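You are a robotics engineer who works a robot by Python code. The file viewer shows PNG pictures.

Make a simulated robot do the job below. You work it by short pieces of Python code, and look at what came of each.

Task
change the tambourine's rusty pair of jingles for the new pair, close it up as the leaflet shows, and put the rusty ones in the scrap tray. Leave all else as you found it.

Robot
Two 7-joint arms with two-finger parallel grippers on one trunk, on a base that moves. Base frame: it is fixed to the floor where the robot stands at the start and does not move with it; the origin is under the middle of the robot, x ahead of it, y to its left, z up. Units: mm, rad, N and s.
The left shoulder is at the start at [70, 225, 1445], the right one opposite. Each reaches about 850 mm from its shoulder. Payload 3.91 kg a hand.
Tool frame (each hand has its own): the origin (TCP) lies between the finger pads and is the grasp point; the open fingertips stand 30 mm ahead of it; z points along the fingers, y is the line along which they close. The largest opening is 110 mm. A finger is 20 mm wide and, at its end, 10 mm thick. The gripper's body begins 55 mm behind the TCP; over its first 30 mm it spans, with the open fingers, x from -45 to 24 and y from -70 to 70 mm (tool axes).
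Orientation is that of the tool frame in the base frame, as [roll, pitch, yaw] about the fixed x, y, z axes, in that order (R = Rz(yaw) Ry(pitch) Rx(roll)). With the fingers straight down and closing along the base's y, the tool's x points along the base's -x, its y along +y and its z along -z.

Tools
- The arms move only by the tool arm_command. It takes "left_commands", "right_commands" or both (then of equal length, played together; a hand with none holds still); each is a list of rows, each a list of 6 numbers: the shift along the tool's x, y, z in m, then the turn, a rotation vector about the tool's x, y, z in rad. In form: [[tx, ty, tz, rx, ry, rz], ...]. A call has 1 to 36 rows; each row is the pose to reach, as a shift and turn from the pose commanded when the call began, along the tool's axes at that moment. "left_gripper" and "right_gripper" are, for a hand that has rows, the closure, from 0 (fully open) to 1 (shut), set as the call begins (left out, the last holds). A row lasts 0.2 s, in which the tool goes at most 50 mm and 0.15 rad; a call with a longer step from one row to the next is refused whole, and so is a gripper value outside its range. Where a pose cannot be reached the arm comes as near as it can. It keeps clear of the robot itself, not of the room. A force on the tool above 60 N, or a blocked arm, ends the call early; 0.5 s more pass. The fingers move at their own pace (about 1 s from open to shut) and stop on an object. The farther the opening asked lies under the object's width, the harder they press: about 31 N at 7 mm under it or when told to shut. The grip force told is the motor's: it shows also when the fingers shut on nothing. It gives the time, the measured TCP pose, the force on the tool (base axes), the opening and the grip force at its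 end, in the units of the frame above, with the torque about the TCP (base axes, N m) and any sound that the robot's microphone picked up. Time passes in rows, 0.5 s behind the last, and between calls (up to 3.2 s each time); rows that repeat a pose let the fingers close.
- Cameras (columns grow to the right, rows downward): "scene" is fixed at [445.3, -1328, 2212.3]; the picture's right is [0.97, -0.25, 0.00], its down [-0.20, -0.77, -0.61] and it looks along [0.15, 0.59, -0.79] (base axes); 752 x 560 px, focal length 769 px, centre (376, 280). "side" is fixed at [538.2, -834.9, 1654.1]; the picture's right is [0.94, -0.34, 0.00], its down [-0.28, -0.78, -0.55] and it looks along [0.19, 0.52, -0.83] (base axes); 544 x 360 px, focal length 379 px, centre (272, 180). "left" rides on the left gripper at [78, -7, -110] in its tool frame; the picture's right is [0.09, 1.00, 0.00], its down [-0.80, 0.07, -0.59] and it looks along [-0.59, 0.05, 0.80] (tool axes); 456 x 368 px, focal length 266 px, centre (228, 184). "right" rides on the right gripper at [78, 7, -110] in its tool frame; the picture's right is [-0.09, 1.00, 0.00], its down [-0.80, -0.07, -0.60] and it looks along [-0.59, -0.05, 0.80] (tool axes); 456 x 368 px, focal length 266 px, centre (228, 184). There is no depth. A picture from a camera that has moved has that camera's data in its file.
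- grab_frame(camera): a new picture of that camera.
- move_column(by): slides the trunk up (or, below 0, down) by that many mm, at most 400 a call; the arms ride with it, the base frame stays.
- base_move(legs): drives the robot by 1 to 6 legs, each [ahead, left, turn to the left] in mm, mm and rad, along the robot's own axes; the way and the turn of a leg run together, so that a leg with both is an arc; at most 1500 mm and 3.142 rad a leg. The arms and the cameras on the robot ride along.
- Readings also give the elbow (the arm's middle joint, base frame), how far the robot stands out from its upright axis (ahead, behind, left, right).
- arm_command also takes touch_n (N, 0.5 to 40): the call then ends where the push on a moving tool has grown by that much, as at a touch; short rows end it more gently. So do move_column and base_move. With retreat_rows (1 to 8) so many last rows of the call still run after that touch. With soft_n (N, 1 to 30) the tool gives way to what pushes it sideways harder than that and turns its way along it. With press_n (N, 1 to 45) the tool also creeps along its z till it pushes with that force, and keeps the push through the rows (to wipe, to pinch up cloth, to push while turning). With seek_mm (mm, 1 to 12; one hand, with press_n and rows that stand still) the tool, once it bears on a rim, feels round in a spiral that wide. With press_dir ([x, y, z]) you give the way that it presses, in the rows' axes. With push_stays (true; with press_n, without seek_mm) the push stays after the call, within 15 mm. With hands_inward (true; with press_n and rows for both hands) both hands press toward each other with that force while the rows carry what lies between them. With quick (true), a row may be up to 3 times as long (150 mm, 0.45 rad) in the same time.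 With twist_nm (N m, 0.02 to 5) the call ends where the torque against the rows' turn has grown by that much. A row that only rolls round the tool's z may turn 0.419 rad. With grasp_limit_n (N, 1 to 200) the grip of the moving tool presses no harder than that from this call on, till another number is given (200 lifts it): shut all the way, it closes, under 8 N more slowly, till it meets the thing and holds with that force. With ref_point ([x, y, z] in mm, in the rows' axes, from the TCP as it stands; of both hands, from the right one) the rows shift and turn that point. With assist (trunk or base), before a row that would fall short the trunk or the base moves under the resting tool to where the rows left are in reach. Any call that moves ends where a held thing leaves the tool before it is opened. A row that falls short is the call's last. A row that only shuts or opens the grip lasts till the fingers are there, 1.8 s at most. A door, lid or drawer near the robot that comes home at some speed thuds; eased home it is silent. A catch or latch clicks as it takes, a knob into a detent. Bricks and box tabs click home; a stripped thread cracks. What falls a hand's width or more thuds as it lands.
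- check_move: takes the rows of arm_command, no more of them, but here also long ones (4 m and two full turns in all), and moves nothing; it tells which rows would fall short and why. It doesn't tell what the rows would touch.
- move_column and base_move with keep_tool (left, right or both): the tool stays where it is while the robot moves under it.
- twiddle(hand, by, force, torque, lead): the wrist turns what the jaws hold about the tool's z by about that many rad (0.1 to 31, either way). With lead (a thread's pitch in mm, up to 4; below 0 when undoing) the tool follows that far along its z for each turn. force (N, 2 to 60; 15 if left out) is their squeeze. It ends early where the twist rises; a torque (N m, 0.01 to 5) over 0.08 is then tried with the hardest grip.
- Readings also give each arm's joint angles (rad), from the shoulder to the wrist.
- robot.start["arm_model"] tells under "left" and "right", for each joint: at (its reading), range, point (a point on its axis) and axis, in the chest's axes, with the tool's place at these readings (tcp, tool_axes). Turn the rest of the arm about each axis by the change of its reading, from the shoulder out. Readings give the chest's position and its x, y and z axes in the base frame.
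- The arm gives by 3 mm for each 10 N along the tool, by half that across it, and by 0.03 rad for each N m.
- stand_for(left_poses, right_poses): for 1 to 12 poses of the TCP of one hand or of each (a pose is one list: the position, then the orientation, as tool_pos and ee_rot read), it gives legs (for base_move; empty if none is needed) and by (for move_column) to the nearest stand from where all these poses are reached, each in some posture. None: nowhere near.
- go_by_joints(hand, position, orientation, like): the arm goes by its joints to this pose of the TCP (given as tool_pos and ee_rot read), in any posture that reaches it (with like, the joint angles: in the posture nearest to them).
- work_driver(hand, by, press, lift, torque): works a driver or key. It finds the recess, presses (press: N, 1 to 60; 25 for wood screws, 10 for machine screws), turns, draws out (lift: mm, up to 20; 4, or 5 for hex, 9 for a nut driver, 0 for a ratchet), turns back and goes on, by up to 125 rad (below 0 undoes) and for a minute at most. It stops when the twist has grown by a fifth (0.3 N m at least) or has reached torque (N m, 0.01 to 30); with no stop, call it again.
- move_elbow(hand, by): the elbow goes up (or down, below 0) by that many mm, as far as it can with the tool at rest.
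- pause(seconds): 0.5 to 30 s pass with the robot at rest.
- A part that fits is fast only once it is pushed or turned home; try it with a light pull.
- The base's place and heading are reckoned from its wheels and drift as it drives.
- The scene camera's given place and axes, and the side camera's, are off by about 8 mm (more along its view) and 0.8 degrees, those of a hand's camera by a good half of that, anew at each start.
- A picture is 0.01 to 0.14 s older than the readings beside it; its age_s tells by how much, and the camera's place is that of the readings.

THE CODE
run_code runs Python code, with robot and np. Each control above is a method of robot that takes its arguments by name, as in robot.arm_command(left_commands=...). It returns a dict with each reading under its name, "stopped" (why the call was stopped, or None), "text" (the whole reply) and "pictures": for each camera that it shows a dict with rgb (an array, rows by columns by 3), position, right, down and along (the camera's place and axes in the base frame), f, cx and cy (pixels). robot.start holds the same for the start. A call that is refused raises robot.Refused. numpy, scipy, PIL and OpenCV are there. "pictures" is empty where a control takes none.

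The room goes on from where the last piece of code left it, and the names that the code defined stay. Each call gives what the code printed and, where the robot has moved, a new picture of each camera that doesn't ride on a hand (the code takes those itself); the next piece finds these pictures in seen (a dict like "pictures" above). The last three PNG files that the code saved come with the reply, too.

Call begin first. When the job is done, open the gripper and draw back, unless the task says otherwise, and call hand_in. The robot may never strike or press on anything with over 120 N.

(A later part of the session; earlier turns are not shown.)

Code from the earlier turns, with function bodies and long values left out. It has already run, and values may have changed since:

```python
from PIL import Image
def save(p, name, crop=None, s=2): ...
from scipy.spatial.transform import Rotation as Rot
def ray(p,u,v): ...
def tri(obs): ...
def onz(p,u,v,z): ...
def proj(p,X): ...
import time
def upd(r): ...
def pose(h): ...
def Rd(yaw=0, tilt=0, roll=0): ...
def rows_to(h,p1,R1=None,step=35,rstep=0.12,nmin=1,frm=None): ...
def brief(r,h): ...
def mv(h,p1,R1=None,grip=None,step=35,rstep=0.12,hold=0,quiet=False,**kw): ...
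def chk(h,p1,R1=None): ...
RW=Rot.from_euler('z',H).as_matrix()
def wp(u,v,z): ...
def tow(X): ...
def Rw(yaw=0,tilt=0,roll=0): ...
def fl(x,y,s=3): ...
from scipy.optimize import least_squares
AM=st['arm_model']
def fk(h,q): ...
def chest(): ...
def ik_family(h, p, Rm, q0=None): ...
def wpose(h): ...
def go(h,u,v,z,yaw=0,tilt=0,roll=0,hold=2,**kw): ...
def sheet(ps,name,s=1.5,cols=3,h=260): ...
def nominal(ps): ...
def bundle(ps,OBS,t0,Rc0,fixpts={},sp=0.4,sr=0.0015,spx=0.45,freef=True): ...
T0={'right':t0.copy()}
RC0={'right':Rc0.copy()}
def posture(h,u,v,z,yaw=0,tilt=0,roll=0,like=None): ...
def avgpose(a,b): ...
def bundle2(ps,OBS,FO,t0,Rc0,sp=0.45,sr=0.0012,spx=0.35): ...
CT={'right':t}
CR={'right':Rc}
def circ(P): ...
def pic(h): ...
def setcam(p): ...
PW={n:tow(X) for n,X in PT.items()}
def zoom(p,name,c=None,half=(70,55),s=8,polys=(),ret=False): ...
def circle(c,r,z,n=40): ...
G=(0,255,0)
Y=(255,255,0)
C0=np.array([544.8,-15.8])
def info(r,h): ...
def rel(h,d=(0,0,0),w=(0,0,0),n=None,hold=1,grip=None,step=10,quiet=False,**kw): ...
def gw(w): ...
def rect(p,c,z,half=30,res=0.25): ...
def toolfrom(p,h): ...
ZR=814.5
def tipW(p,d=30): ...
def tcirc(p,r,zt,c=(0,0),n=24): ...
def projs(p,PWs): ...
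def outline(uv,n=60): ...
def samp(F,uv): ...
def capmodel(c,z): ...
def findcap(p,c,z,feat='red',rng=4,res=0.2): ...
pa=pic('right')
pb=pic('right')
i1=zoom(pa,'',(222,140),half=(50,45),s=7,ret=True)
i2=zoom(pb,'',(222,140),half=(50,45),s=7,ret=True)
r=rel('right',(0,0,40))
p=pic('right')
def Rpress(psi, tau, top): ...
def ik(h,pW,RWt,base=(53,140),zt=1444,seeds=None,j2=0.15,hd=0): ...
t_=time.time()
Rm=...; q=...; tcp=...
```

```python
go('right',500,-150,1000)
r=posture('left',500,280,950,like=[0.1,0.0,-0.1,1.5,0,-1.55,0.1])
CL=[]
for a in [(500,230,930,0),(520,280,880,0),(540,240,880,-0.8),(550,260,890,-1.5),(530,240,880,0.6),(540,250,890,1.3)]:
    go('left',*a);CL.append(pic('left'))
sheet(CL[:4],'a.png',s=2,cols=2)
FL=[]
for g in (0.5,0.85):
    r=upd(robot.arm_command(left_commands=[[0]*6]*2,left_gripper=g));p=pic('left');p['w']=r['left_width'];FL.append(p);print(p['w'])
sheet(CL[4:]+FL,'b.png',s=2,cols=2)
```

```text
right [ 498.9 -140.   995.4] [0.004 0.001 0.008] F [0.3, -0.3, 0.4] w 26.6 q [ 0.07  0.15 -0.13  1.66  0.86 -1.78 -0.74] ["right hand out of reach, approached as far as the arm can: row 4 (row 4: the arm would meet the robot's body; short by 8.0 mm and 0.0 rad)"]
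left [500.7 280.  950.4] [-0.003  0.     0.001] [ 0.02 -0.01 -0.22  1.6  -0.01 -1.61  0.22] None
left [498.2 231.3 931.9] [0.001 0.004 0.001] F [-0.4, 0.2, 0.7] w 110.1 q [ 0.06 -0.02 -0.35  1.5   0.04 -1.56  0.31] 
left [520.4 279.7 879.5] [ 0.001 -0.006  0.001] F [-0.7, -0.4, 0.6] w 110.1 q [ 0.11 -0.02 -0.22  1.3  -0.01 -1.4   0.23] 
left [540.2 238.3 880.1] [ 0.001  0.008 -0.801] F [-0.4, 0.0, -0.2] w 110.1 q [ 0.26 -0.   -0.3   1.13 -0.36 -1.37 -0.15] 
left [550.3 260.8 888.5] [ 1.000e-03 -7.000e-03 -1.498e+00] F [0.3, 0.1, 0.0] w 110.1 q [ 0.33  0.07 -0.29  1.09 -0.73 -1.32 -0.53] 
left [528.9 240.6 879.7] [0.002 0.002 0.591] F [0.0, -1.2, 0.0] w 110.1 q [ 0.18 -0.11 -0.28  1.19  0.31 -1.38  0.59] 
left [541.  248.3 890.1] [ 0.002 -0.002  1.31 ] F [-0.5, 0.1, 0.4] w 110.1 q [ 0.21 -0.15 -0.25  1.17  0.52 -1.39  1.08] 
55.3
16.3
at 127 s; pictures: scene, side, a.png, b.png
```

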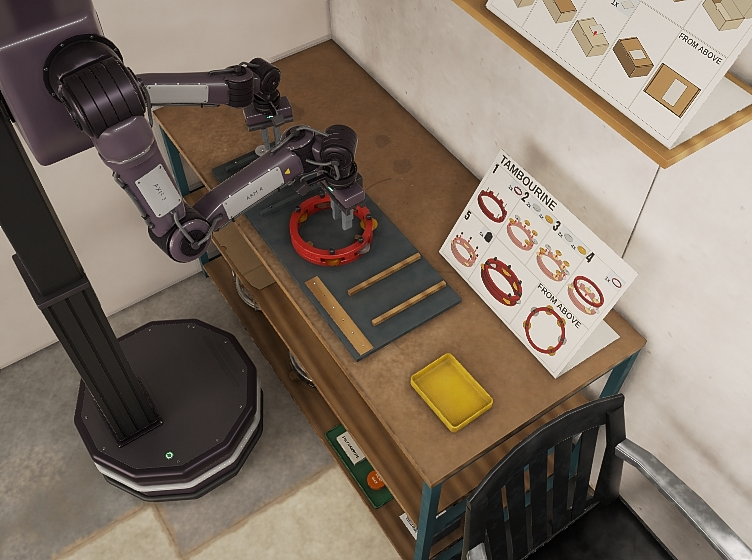

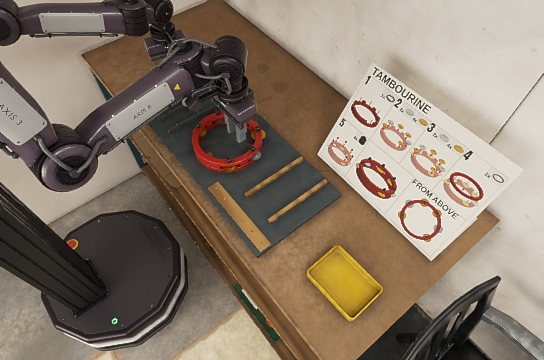

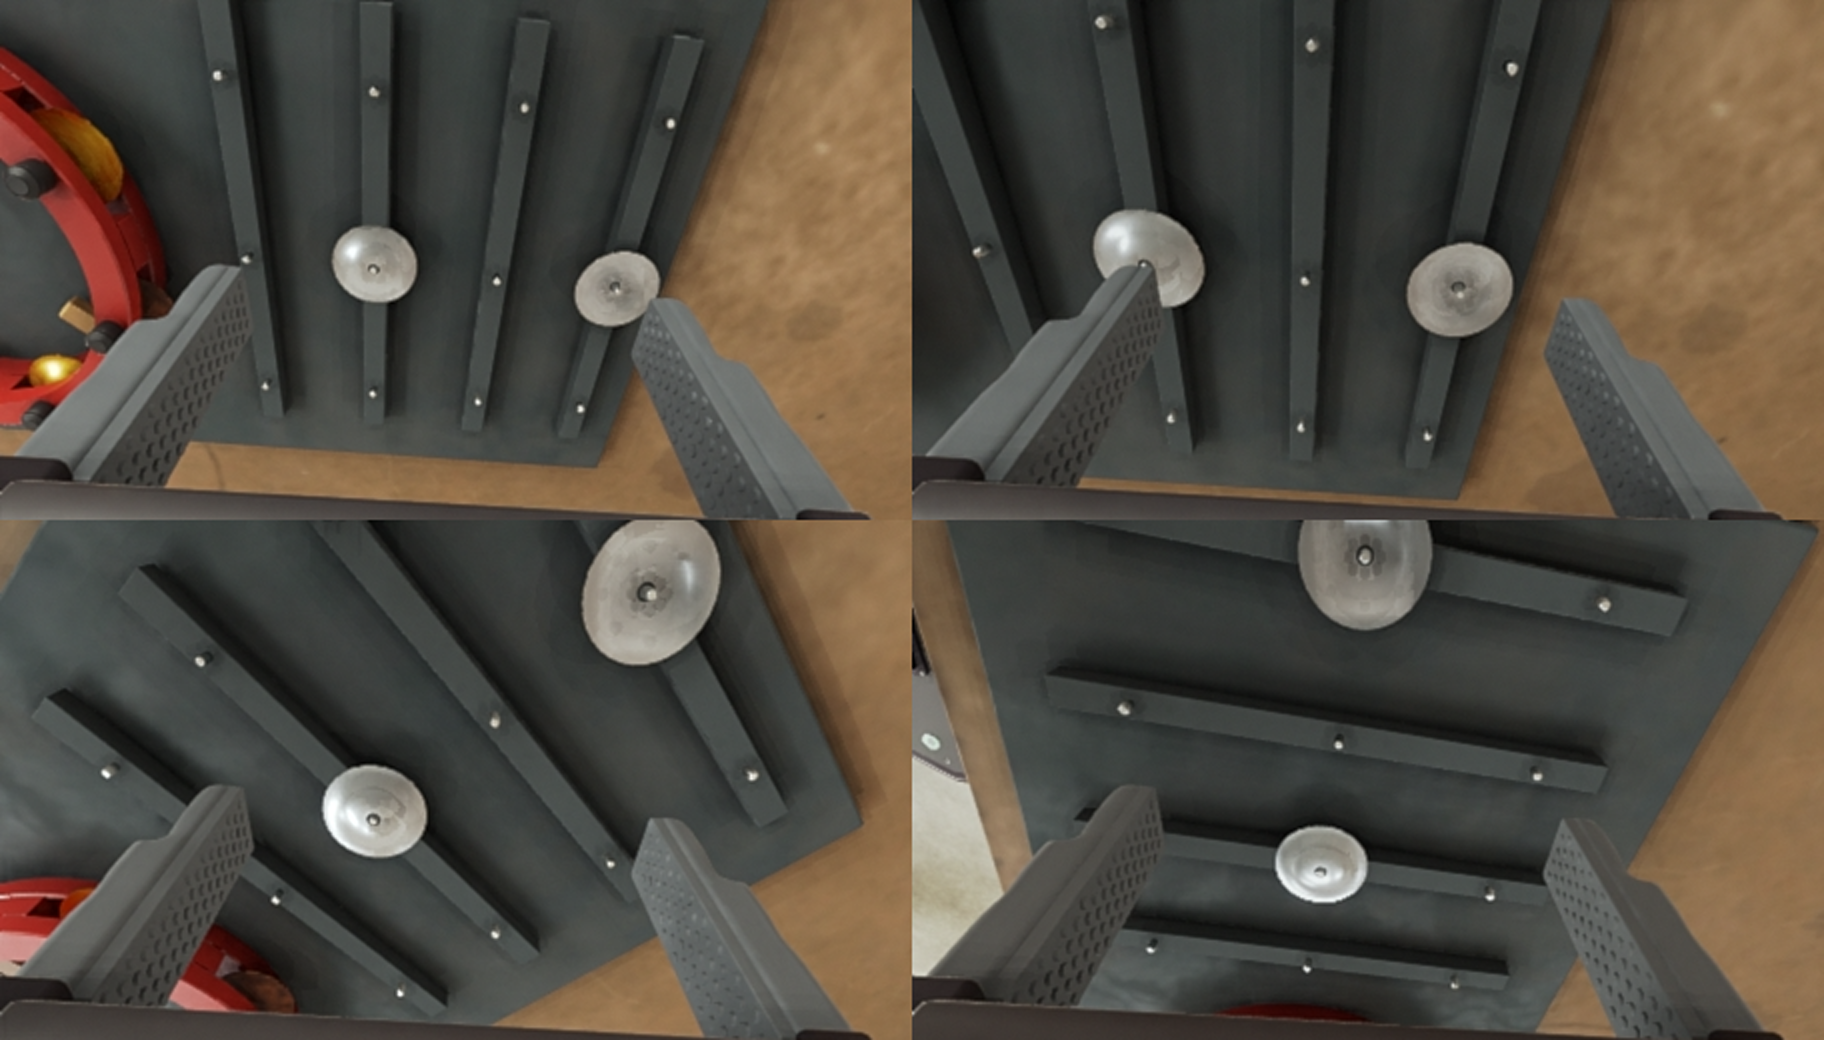

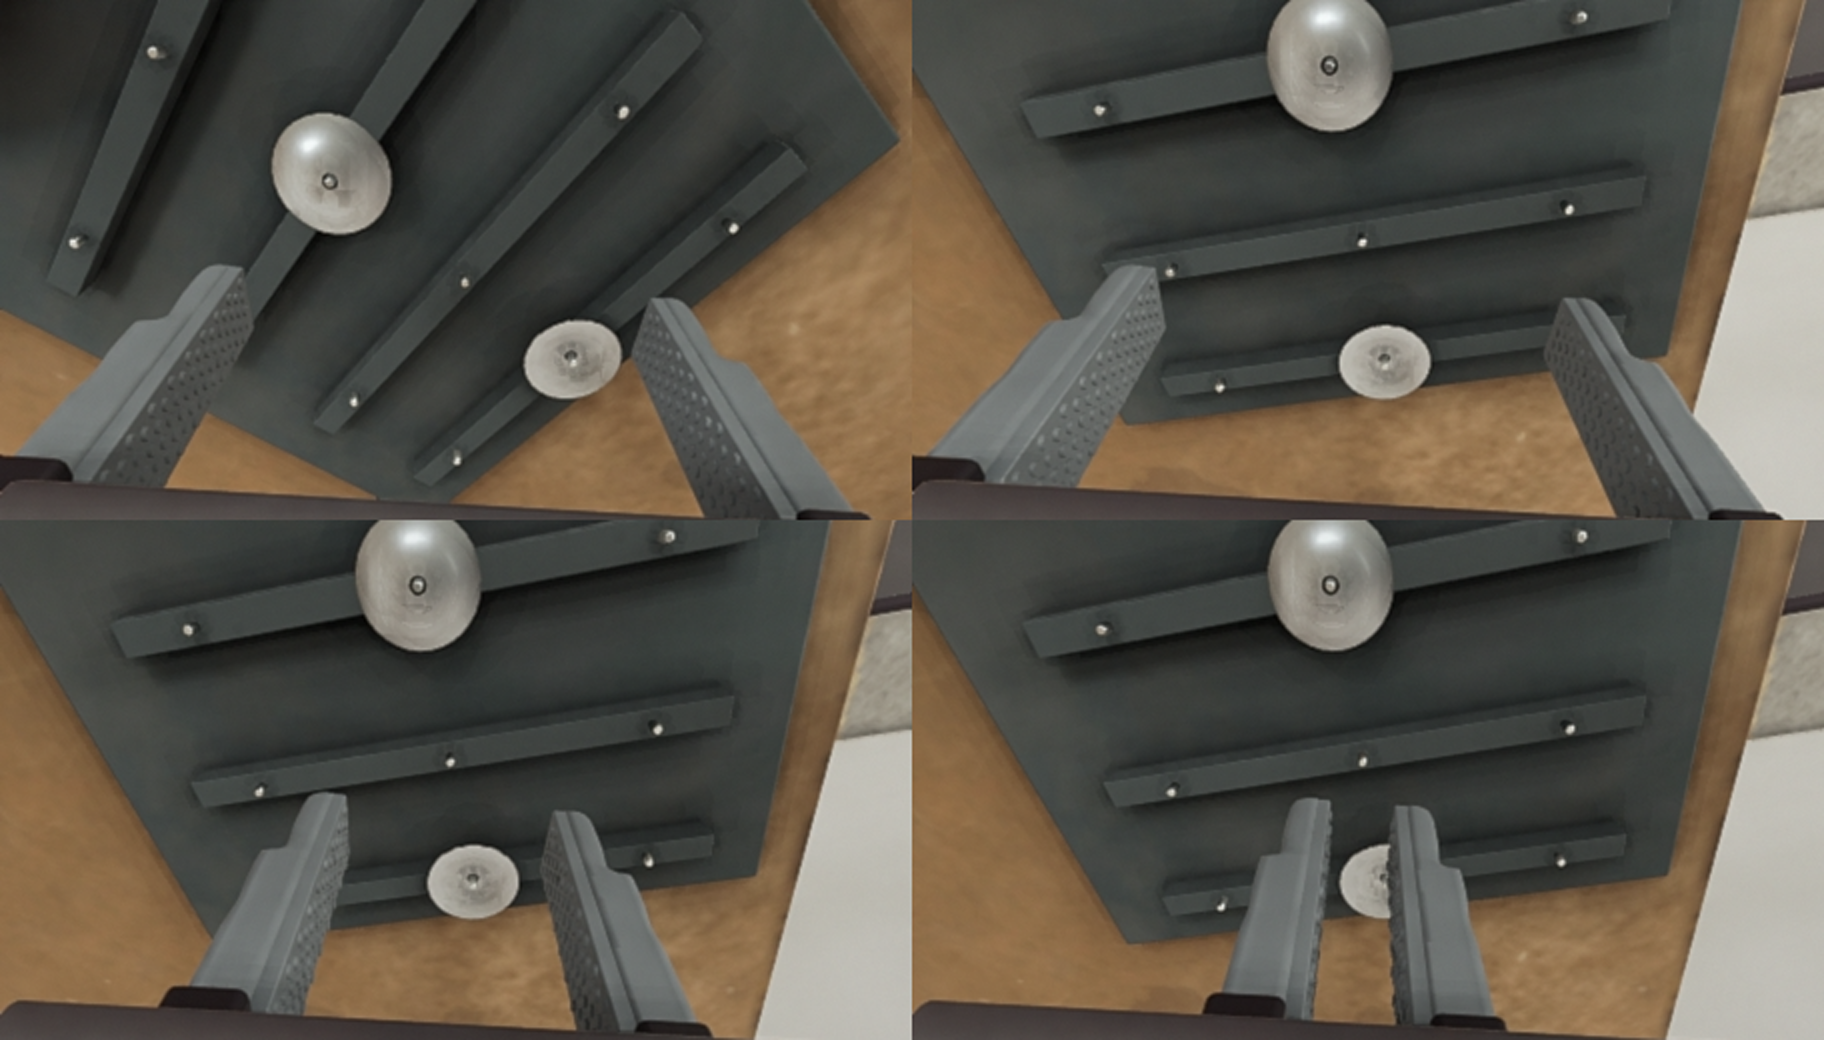

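```python
rawL={0:dict(k1n=(218,75),k1m=(246,258),k1f=(265,385),k2n=(374,92),k2m=(373,269),k2f=(373,393),k3n=(524,107),k3m=(497,280),k3f=(478,401),k4n=(671,123),k4m=(615,288),k4f=(581,408),E=(598,467)),
1:dict(k1m=(979,251),k2n=(1102,22),k2f=(1171,417),k3n=(1311,45),k3m=(1305,280),k3f=(1301,427),k4n=(1512,68),k4m=(1458,289),k4f=(1427,436),E=(1459,499)),
2:dict(k1n=(107,772),k1m=(276,899),k1f=(400,992),k2n=(201,660),k2m=(373,820),k2f=(495,933),k3m=(495,720),k3f=(610,863),k4m=(650,594),k4f=(752,776),E=(862,824)),
3:dict(k1n=(1151,946),k1m=(1307,967),k1f=(1454,985),k2m=(1320,872),k2f=(1490,894),k3n=(1124,708),k3m=(1339,743),k3f=(1537,775),k4m=(1365,555),k4f=(1604,604)),
4:dict(k1m=(154,52),k1f=(74,242),k2m=(330,181),k3n=(623,112),k3m=(465,282),k3f=(354,401),k4n=(733,227),k4m=(571,358),k4f=(457,459)),
5:dict(k2n=(1581,17),k2m=(1330,65),k2f=(1100,110),k3n=(1569,208),k3m=(1362,241),k3f=(1170,271),k4m=(1384,359),k4f=(1219,386))}
OBL=[(i,n,np.array([(x%912)/2,(y%520)/2])) for i,d in rawL.items() for n,(x,y) in d.items()]
FOL=[(110.1,-1,1,121,134),(110.1,-1,-1,126.5,164),(110.1,1,1,326.5,149),(110.1,1,-1,316.5,178),(55.3,-1,1,173,137.5),(55.3,-1,-1,174.5,169),(55.3,1,1,277,146),(55.3,1,-1,271.5,174.5),(16.3,-1,1,209,140),(16.3,1,1,241.5,143)]
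tl,Rl,sdv=nominal(CL+FL);print(tl,sdv,Rl.round(4))
T0['left']=np.array([78.2,-6.9,-110.4]);RC0['left']=Rl
for p in CL:p['tool']=avgpose(p['tool0'],toolfrom(p,'left'))
t,Rc,g,dpl,PL,e,e2=bundle2(CL,OBL,FOL,T0['left'],Rl)
print('t',t.round(2),'drot',Rot.from_matrix(Rl.T@Rc).as_rotvec().round(4),g,'rms',e.std(),e2.round(1).tolist(),'dp',dpl.std(0).round(4))
for n in PL:print(n,tow(PL[n]).round(1),(tow(PL[n])-PW[n]).round(1) if n in PW else '')
CT['left']=t;CR['left']=Rc
for i,p in enumerate(CL):
    p['tool']=(p['tool'][0]+dpl[i,:3],p['tool'][1]@Rot.from_rotvec(dpl[i,3:]).as_matrix());setcam(p)
PLW={n:tow(X) for n,X in PL.items()}
```

```text
[  76.72186623   -6.5689927  -109.95158529] [0.80070982 1.08159592 0.42893239] [[ 8.760e-02 -8.008e-01 -5.924e-01]
 [ 9.962e-01  7.060e-02  5.190e-02]
 [ 3.000e-04 -5.947e-01  8.039e-01]]
sd [0.4754 0.4014 1.1578 0.0022 0.0025 0.0021 0.1276 0.1818 1.0033]
t [ 78.28  -4.04 -98.65] drot [-0.0117 -0.0049  0.0032] [-0.23264387  0.65313972 -0.21542489] rms 0.19459599527883809 [[-0.1, -0.2], [-0.1, 0.7], [-0.1, 0.2], [-0.1, -0.2], [-0.1, 0.2], [-0.2, -1.0], [0.3, -0.5], [-0.6, 0.2], [0.3, 0.4], [0.3, -0.1]] dp [5.094e-01 2.978e-01 3.723e-01 5.000e-04 3.000e-04 6.000e-04]
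E [684.9 347.2 779. ] 
k1f [620.6 133.6 791.8] [-1.1 -0.   0. ]
k1m [541.2 134.8 791.4] [-0.7 -0.2  1.2]
k1n [461.8 135.7 791. ] [ 0.5  0.4 -0.5]
k2f [621.8 195.6 791. ] [-0.6  0.3  0.1]
k2m [541.8 196.5 791.5] [-0.2  0.1  0.4]
k2n [462.6 197.7 791.8] 
k3f [622.6 257.1 791.2] [ 3.3  3.5 -3. ]
k3m [542.9 258.3 791.1] 
k3n [463.3 259.2 791.4] 
k4f [623.6 318.8 790.9] 
k4m [544.1 319.9 787.5] 
k4n [464.2 321.  791.5]
at 127 s; pictures: none, as the robot has not moved
```

```python
go('left',520,270,990,grip=1.0)
r=posture('right',520,-150,1000,like=[0.1,0.0,0.2,1.5,0,-1.6,-0.2])
r=upd(robot.move_column(by=-70));info(r,'left');info(r,'right');print(r['chest position'])
def postureR(h,pW,RWt,like=None):
    r=upd(robot.go_by_joints(hand=h,position=list(wp(*pW)),orientation=list(Rot.from_matrix(RW@RWt).as_euler('xyz')),**({'like':[float(x) for x in like]} if like is not None else {})))
    print(h,wpose(h)[0],np.round(r[h+'_joint angles'],2),r['stopped']);return r
def ringpt(deg,r=92.5):return C0+r*np.array([np.cos(np.radians(deg)),np.sin(np.radians(deg))])
def presspose(deg,psi,tau=0.85,up=0):
    Rm=Rpress(np.radians(psi),tau,0);P=np.r_[ringpt(deg),ZR+up]
    return P-30*Rm[:,2]-9.5*Rm[:,0],Rm
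tcp,Rm=presspose(95,150,up=90)
q=ik('left',tcp,Rm,(53,140),1374,seeds=[[0.1,0.2,-0.8,1.4,0,-0.6,0.3]]);print(tcp,q.round(2))
r=postureR('left',tcp,Rm,q)
pl=pic('left');save(pl['rgb'][:260][::-1,::-1],'a.png',s=2)
```

```text
left [520.1 271.4 988.7] [ 0.001 -0.006 -0.005] F [-0.5, 0.2, -0.1] w 0.0 q [ 0.09 -0.02 -0.22  1.62 -0.05 -1.71  0.26] 
Traceback (most recent call last):
  File "code35", line 3, in <module>
    r=posture('right',520,-150,1000,like=[0.1,0.0,0.2,1.5,0,-1.6,-0.2])
  File "code19", line 13, in posture
    r=upd(robot.go_by_joints(hand=h,position=list(wp(u,v,z)),orientation=list(Rot.from_matrix(Rw(yaw,tilt,roll)).as_euler('xyz')),**({'like':list(like)} if like is not None else {})))
          ~~~~~~~~~~~~~~~~~~^^^^^^^^^^^^^^^^^^^^^^^^^^^^^^^^^^^^^^^^^^^^^^^^^^^^^^^^^^^^^^^^^^^^^^^^^^^^^^^^^^^^^^^^^^^^^^^^^^^^^^^^^^^^^^^^^^^^^^^^^^^^^^^^^^^^^^^^^^^^^^^^^^^^^^^^^^
Refused: it found no way there; nothing moved
at 130 s; pictures: scene, side
```

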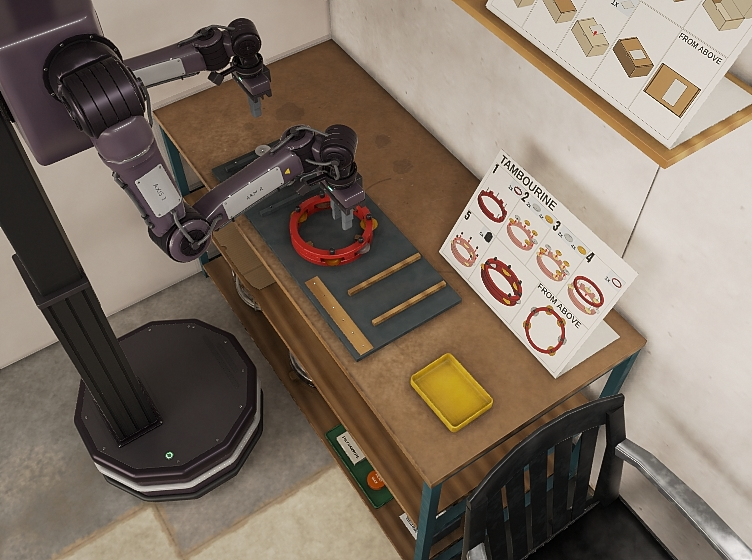

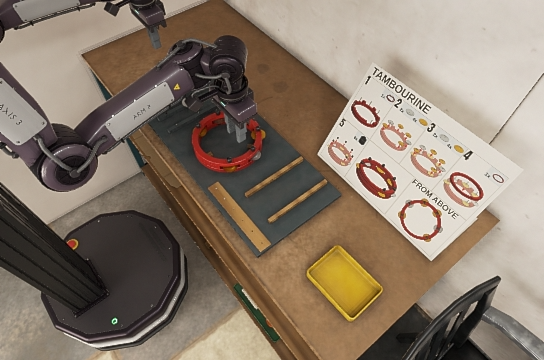

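```python
go('right',520,-140,940)
r=posture('right',540,-140,990,yaw=2.3,like=[0.1,0.0,0.2,1.5,0,-1.6,-2.5])
r=upd(robot.move_column(by=-70));info(r,'left');info(r,'right');print(r['chest position'])
def postureR(h,pW,RWt,like=None):
    r=upd(robot.go_by_joints(hand=h,position=list(wp(*pW)),orientation=list(Rot.from_matrix(RW@RWt).as_euler('xyz')),**({'like':[float(x) for x in like]} if like is not None else {})))
    print(h,wpose(h)[0],np.round(r[h+'_joint angles'],2),r['stopped']);return r
def ringpt(deg,r=92.5):return C0+r*np.array([np.cos(np.radians(deg)),np.sin(np.radians(deg))])
def presspose(deg,psi,tau=0.85,up=0):
    Rm=Rpress(np.radians(psi),tau,0);P=np.r_[ringpt(deg),ZR+up]
    return P-30*Rm[:,2]-9.5*Rm[:,0],Rm
tcp,Rm=presspose(95,150,up=90)
q=ik('left',tcp,Rm,(53,140),1374,seeds=[[0.1,0.2,-0.8,1.4,0,-0.6,0.3]]);print(tcp,q.round(2))
r=postureR('left',tcp,Rm,q)
pl=pic('left');save(pl['rgb'][:260][::-1,::-1],'a.png',s=2)
```

```text
right [ 526.9 -140.1  938.9] [-0.002 -0.005 -0.002] F [0.2, -0.9, 1.0] w 26.6 q [ 0.15 -0.    0.01  1.42  0.8  -1.56 -0.81] 
right [ 539.5 -139.8  991.9] [-1.000e-03 -4.000e-03  2.302e+00] [ 0.14  0.01  0.15  1.57 -0.08 -1.72 -2.38] None
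l [518.7 270.5 919.5] [ 0.003 -0.004 -0.003] Fw [ 0.5 -0.4  0.9] M [-0.01  0.01  0.  ] w 0.0 g 23.6 
r [ 539.8 -139.6  920.7] [ 1.000e-03 -5.000e-03  2.298e+00] Fw [-0.4  0.3 -0.5] M [-0.02 -0.03 -0.03] w 26.6 g 0.1 
[146.3, -143.1, 1374.0]
[522.64909693  84.48229571 931.43665823] [-0.    0.15 -0.77  1.68  0.16 -0.74  0.15]
left [523.6  83.8 931.4] [ 0.    0.17 -0.79  1.69  0.17 -0.74  0.15] None
at 136 s; pictures: scene, side, a.png
```

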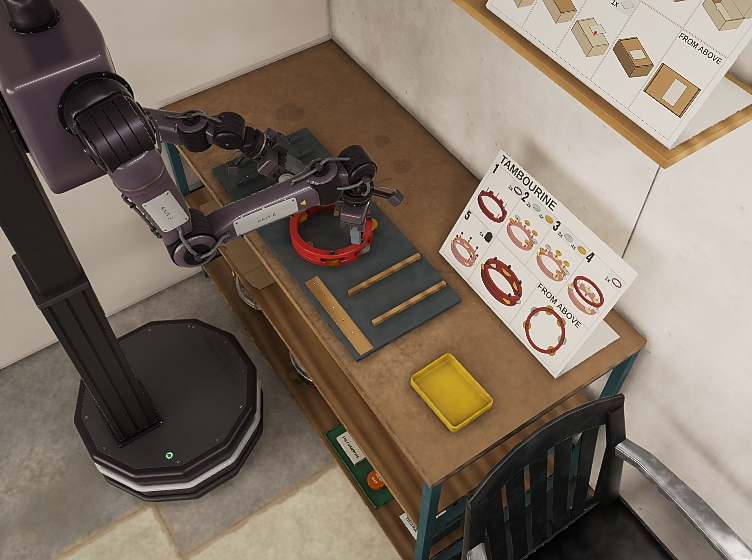

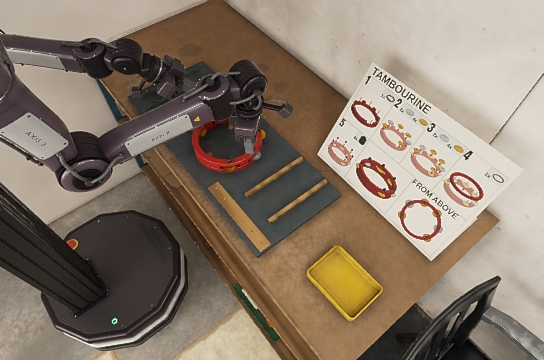

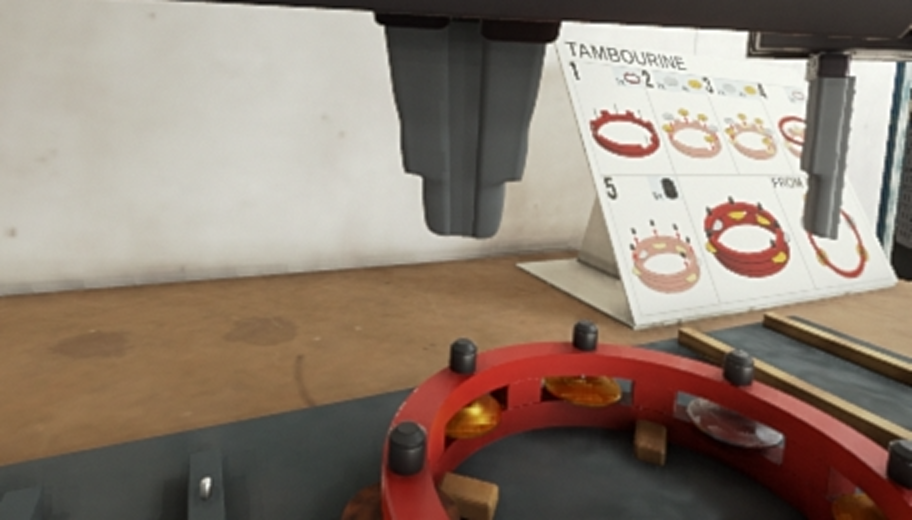

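```python
tcp,Rm=presspose(95,150,up=12)
r=mv('left',wp(*tcp),RW@Rm,step=20,hold=1,quiet=True);info(r,'left')
r=rel('left',np.r_[(tcp-wpose('left')[0])[:2],-17],n=14,hold=0,touch_n=3)
print('expected z',presspose(95,150)[0])
pl=pic('left');save(pl['rgb'][:260][::-1,::-1],'a.png',s=2)
chk('right',wp(574.6,71.9,880),Rw(2.55))
```

```text
l [522.7  85.7 852.5] [ 0.002 -0.849 -0.526] Fw [ 0.3 -1.  -0.1] M [ 0.06 -0.02  0.  ] w 0.0 g 23.7 
l [522.6  84.1 841.8] [ 0.001 -0.846 -0.523] Fw [-0.2  0.1 -1.1] M [ 0.03 -0.02  0.  ] w 0.0 g 22.6 ["stopped in row 13 (left hand): the force on the tool changed by as much as was asked; the commanded pose now lies on the row's line, as far along as the tool got"]
expected z [522.64909693  84.48229571 841.43665823]
every row is in reach
at 141 s; pictures: scene, side, a.png
```

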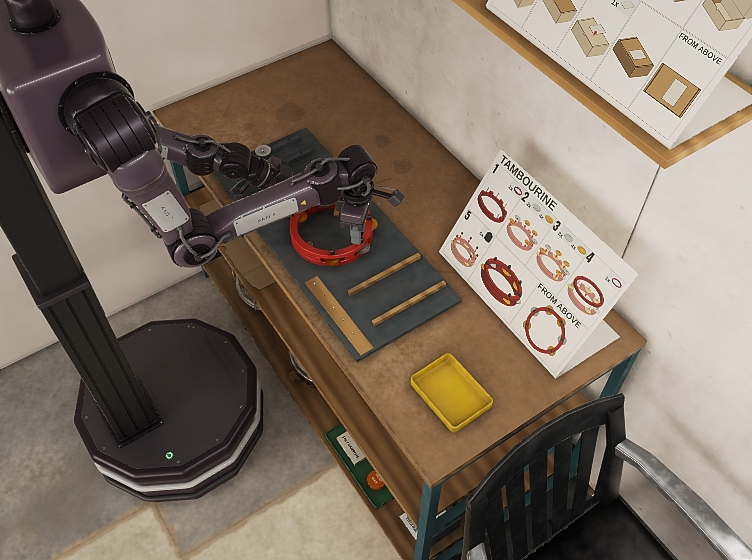

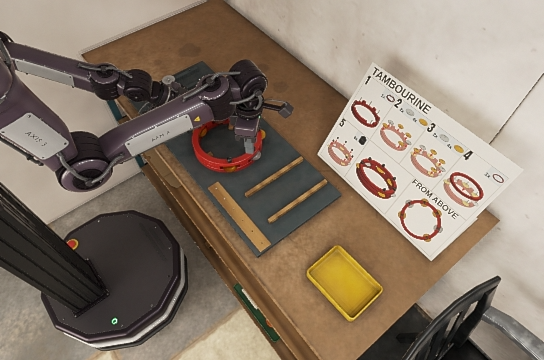

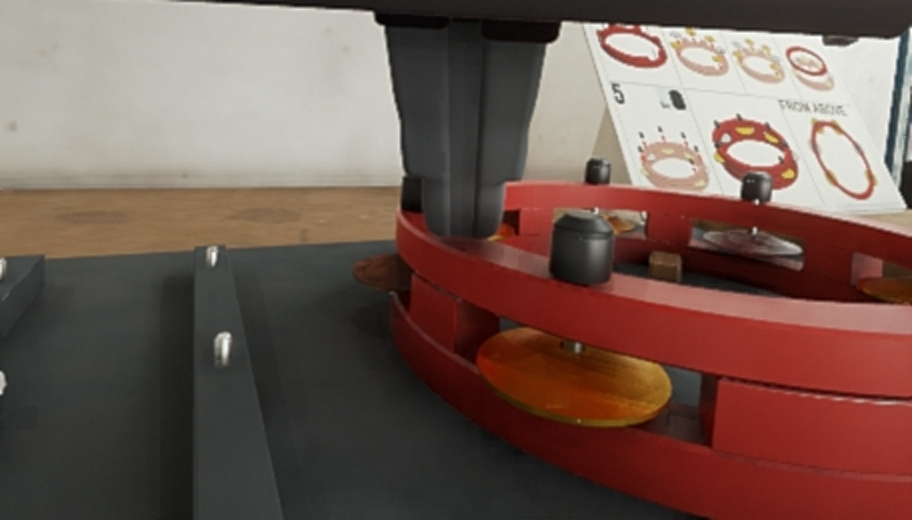

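```python
save(pl['rgb'][:260][::-1,::-1],'b.png',(190,60,440,180),s=5)
def overcap(c,yaw,z=862,w=26):
    go('right',c[0],c[1],max(z+25,wpose('right')[0][2]-30),yaw=yaw,grip=gw(w),hold=0,step=30)
    r=go('right',c[0],c[1],z,yaw=yaw,step=12,touch_n=8)
    return r
r=overcap(PW['c5'],2.55)
p=pic('right');cc,s_=findcap(p,PW['c5'],ZR);print(cc,s_,tipW(p))
zoom(p,'a.png',(222,130),half=(150,120),s=3,polys=[(capmodel(cc,ZR),Y)])
```

```text
right [571.   74.7 888.5] [0.005 0.004 2.554] F [-0.6, -0.4, 0.4] w 26.6 q [ 0.32 -0.1  -0.32  1.25 -0.04 -1.58 -2.17] 
right [576.1  69.9 862.6] [-0.006 -0.006  2.552] F [0.6, 0.8, -0.3] w 26.6 q [ 0.34 -0.11 -0.3   1.15 -0.05 -1.5  -2.18] 
[572.24286279  71.89582807] 24.728238598152004 [575.65967233  69.43820603 832.93553204]
at 145 s; pictures: scene, side, b.png, a.png
```

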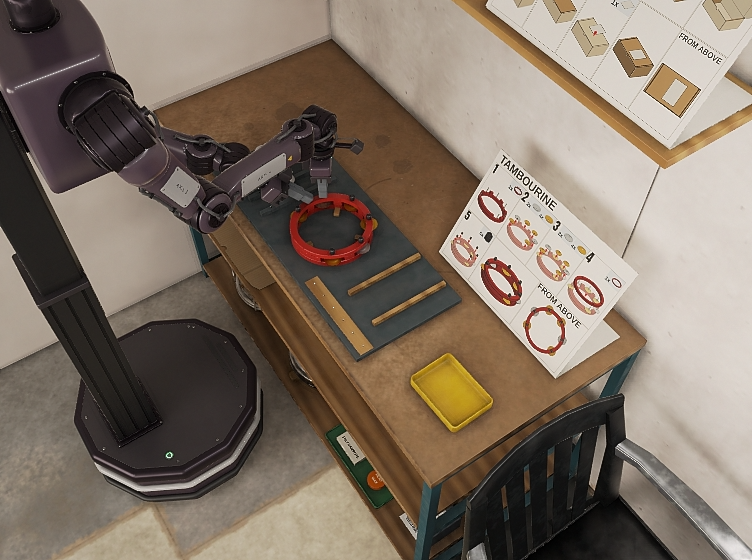

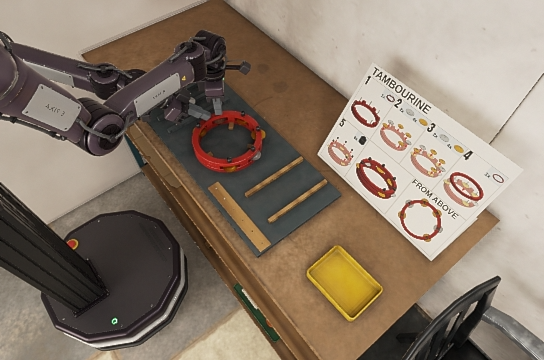

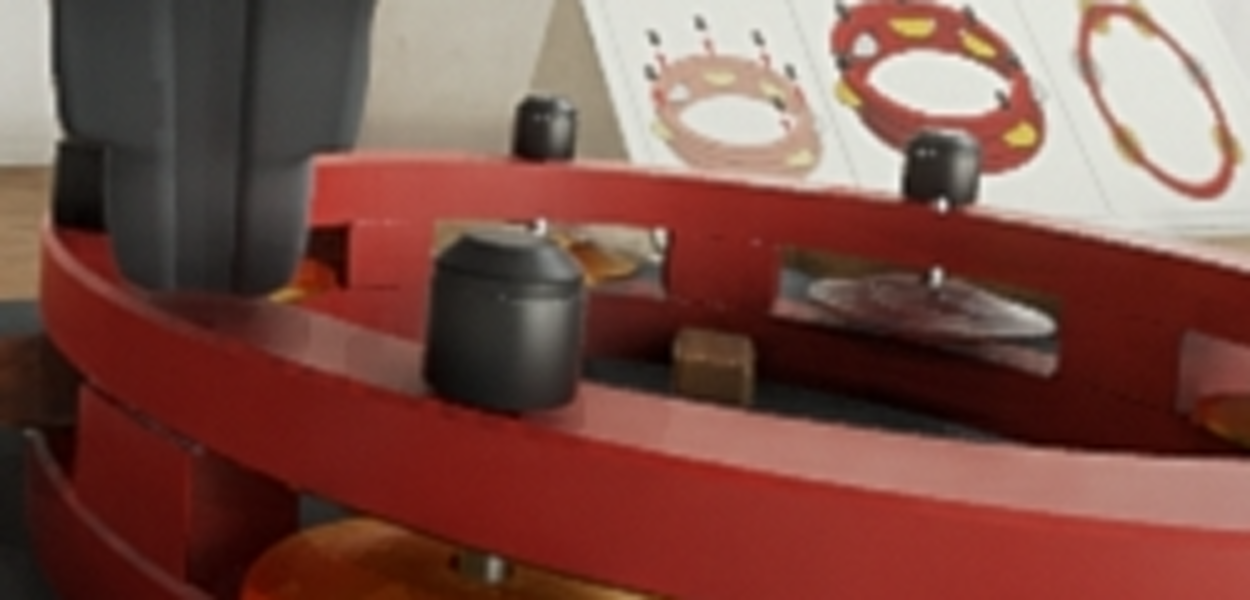

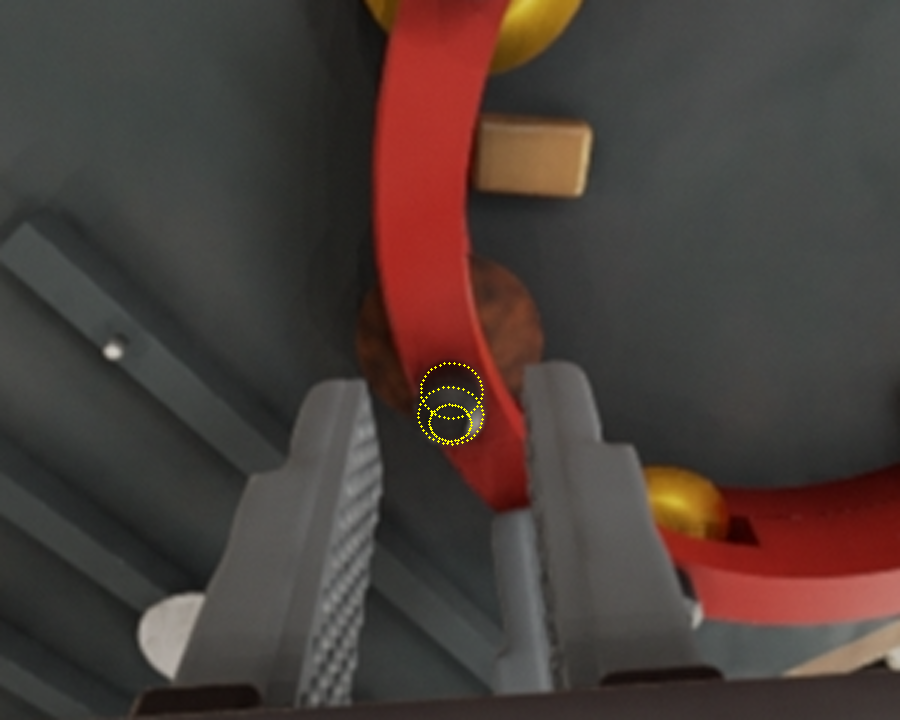

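```python
def gripcap(c,zb=None,feat='red',ztcp=845.3):
    zb=ZR if zb is None else zb
    p=pic('right');cc,s_=findcap(p,c,zb,feat,rng=5)
    d=np.r_[cc-tipW(p)[:2],ztcp-tow(p['tool'][0])[2]];print('cap',cc.round(1),round(s_),'d',d.round(1))
    assert np.abs(d[:2]).max()<7
    rel('right',(d[0],d[1],d[2]*0.3),n=2,hold=0,quiet=True)
    r=rel('right',(0,0,d[2]*0.7),step=3,quiet=True,touch_n=5)
    p=pic('right');cc,s_=findcap(p,cc,zb,feat,rng=3);d=np.r_[cc-tipW(p)[:2],ztcp-tow(p['tool'][0])[2]];print('cap',cc.round(1),round(s_),'d',d.round(1))
    if np.abs(d[:2]).max()>0.8 or abs(d[2])>1.0:rel('right',d*[1,1,0.6],n=2,quiet=True)
    r=rel('right',grip=1.0,hold=2)
    return cc
def press(h,N,stay=True,rows=6):
    R0=pose(h)[1]
    r=upd(robot.arm_command(**{h+'_commands':[[0]*6]*rows},press_n=N,press_dir=list(R0.T@[0,0,-1.]),push_stays=stay));info(r,h);return r
cc=gripcap(PW['c5'])
r=press('left',20);info(r,'right')
pg=pic('right');plg=pic('left')
r=rel('right',(0,0,8),n=16,hold=0,touch_n=12);info(r,'left')
r=upd(robot.pause(seconds=0.6));info(r,'right')
p=pic('right');pl=pic('left')
sheet([pg,p,plg,pl],'a.png',s=2,cols=2)
```

```text
cap [572.4  71.9] 25 d [ -3.2   2.5 -17.6]
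cap [572.4  70.7] 15 d [ 0.3  0.  -0.4]
r [572.4  71.7 846.4] [-0.003 -0.008  2.552] Fw [0.7 1.1 0.8] M [ 0.02 -0.01  0.  ] w 12.4 g 31.3 
l [524.8  82.1 839.7] [-0.003 -0.877 -0.519] Fw [-0.2  0.2 19.8] M [-0.18 -0.31  0.03] w 0.0 g 23.6 
r [572.2  71.7 846.4] [-0.006 -0.003  2.551] Fw [ 2.6  2.  -0.1] M [ 0.04 -0.07  0.  ] w 12.4 g 31.0 
r [573.3  70.2 853.1] [-0.005 -0.006  2.551] Fw [-1.1 -0.4 -0.5] M [ 0.02 -0.01  0.03] w 12.4 g 30.4 ['heard: pop']
l [524.7  82.1 839.8] [-0.001 -0.877 -0.519] Fw [-1.  -0.4 19.1] M [-0.13 -0.26 -0.01] w 0.0 g 23.2 ['heard: pop']
r [573.2  70.5 853.1] [-0.005 -0.006  2.551] Fw [-0.1  0.3  0.4] M [0.01 0.01 0.03] w 12.4 g 31.0
at 154 s; pictures: scene, side, a.png
```

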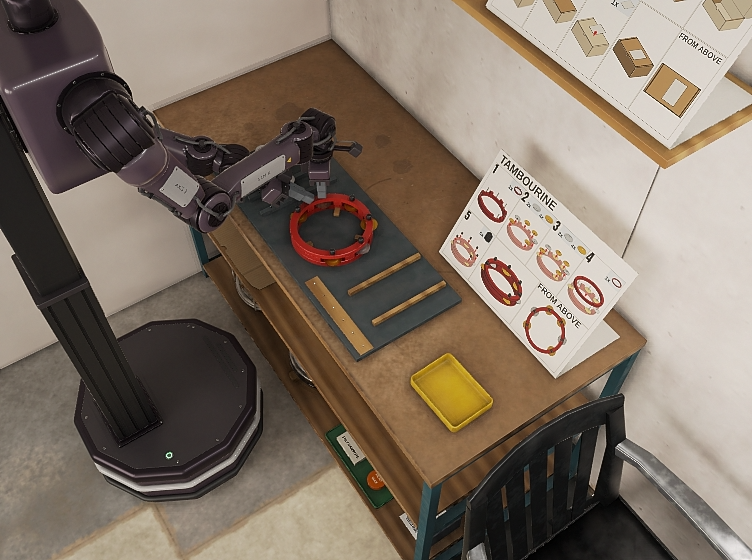

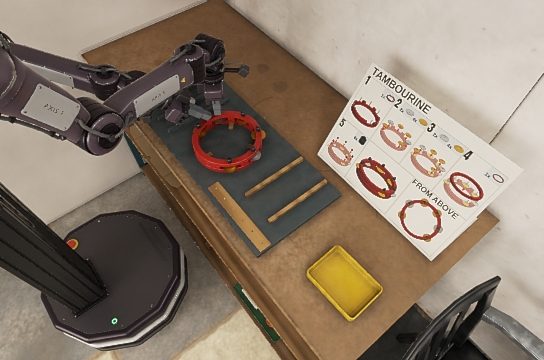

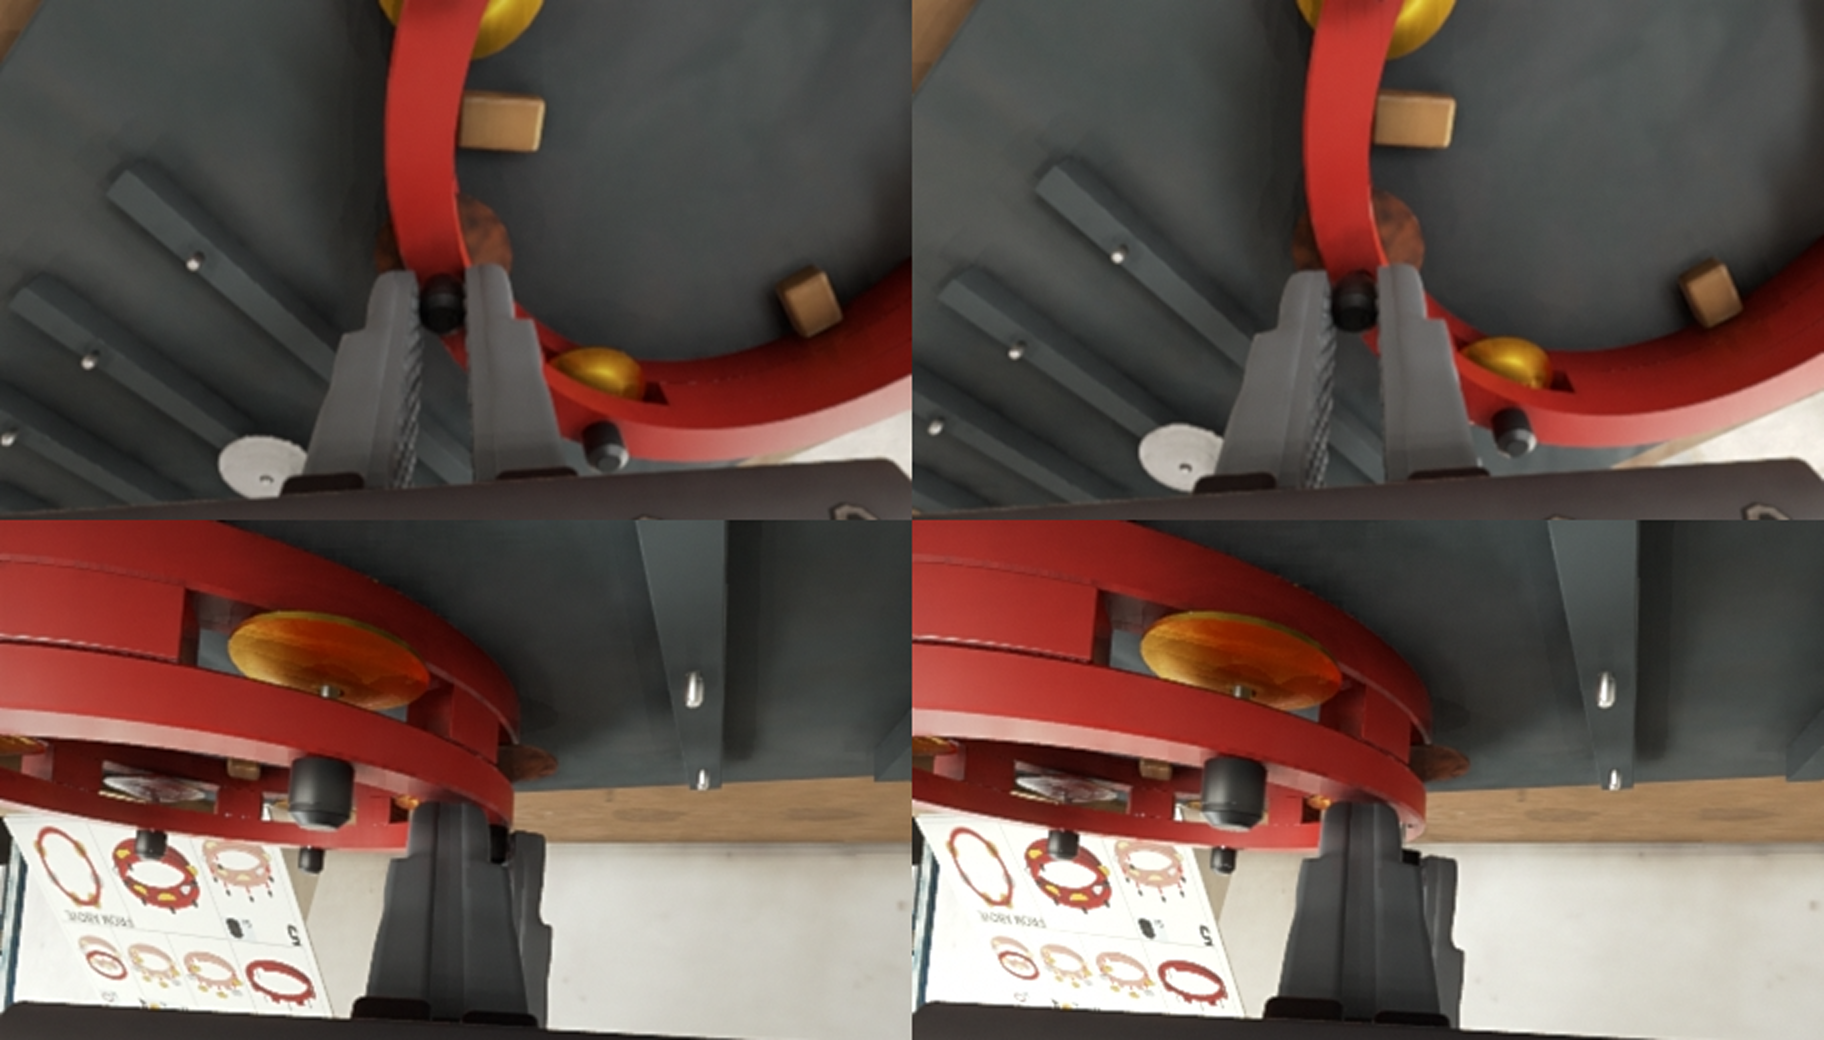

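```python
r=rel('right',(0,0,18),step=4)
pl=pic('left');p=pic('right')
r=rel('left',(-4,2,22),step=5)
pl2=pic('left')
save(pl2['rgb'][:260][::-1,::-1],'b.png',(120,40,330,220),s=5)
zoom(p,'a.png',(222,140),half=(60,50),s=8)
```

```text
r [574.5  72.9 873.5] [-0.005 -0.006  2.551] Fw [0.  0.7 0. ] M [-0.01 -0.03 -0.03] w 12.4 g 30.7 
l [518.2  87.7 853.1] [ 0.002 -0.849 -0.524] Fw [-0.6 -0.1 -0.8] M [-0.01 -0.03  0.01] w 0.0 g 23.2
at 157 s; pictures: scene, side, b.png, a.png
```

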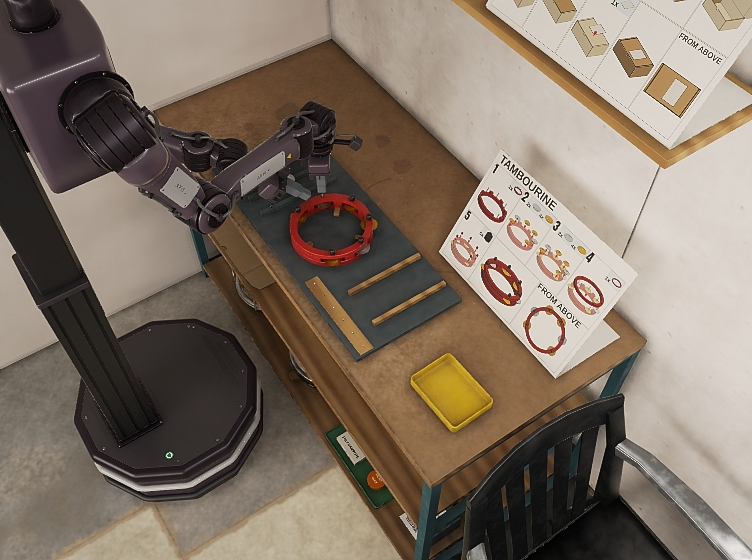

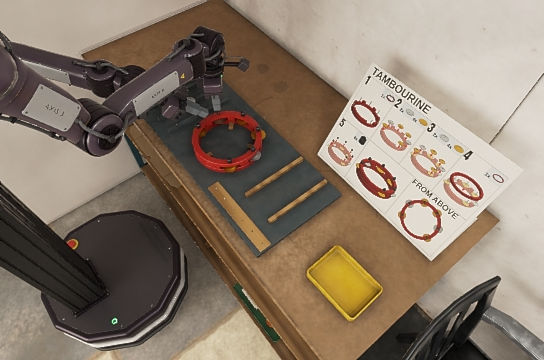

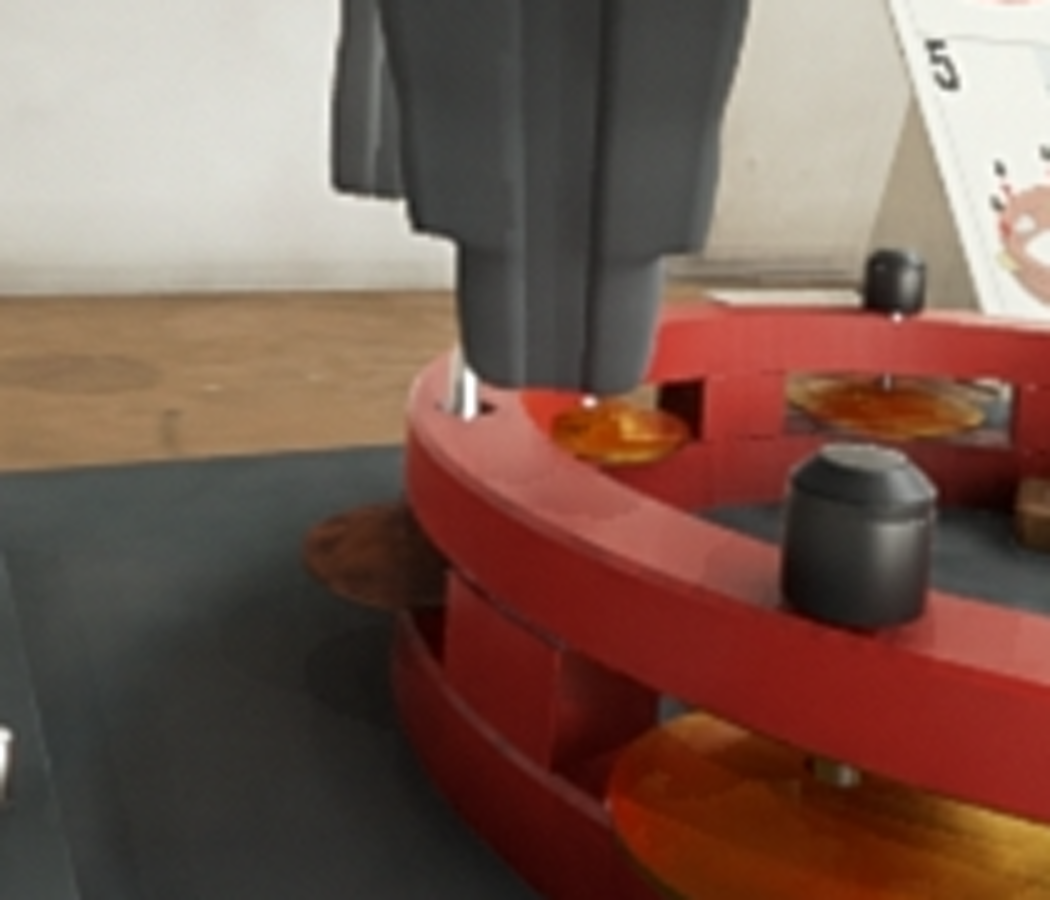

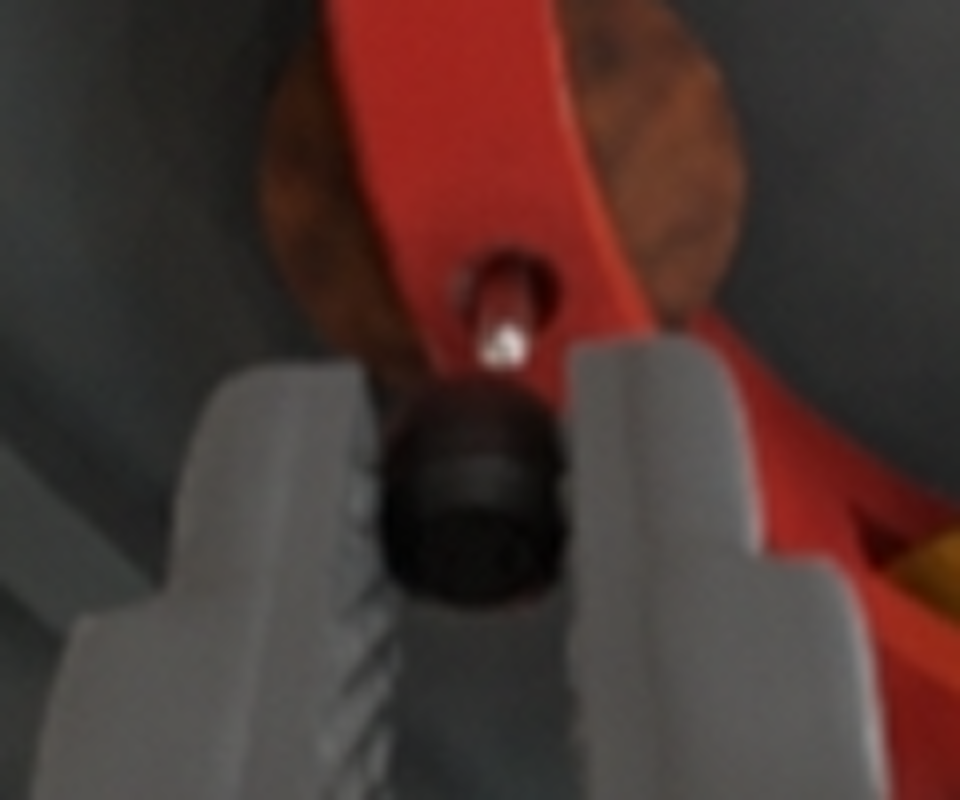

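```python
go('right',520,-40,890,yaw=2.4,hold=0)
go('right',428,-121.5,860,yaw=2.3,hold=0)
go('right',428,-121.5,832,yaw=2.3,step=10)
p=pic('right');print(tipW(p))
zoom(p,'a.png',(222,135),half=(60,50),s=8,polys=[([PW['s1']],G),([PW['s2']],G),(tcirc(p,6.3,31.5),Y),(tcirc(p,4,18.5),Y)])
sheet([p],'b.png',s=2,cols=1)
```

```text
right [517.6 -40.  891.8] [-0.004  0.003  2.401] F [0.8, 0.1, -0.1] w 12.4 q [ 0.06 -0.02 -0.08  1.58 -0.12 -1.64 -2.2 ] 
right [ 425.6 -122.   858.3] [ 8.000e-03 -1.000e-03  2.298e+00] F [-0.7, -0.1, 0.2] w 12.4 q [-0.23 -0.02  0.14  1.78 -0.18 -1.55 -2.26] 
right [ 430.8 -121.   830.2] [-3.000e-03  1.000e-03  2.298e+00] F [-0.4, 0.3, -0.8] w 12.4 q [-0.22 -0.01  0.14  1.69 -0.18 -1.47 -2.25] 
[ 430.51551774 -121.11790796  800.6861415 ]
at 161 s; pictures: scene, side, a.png, b.png
```

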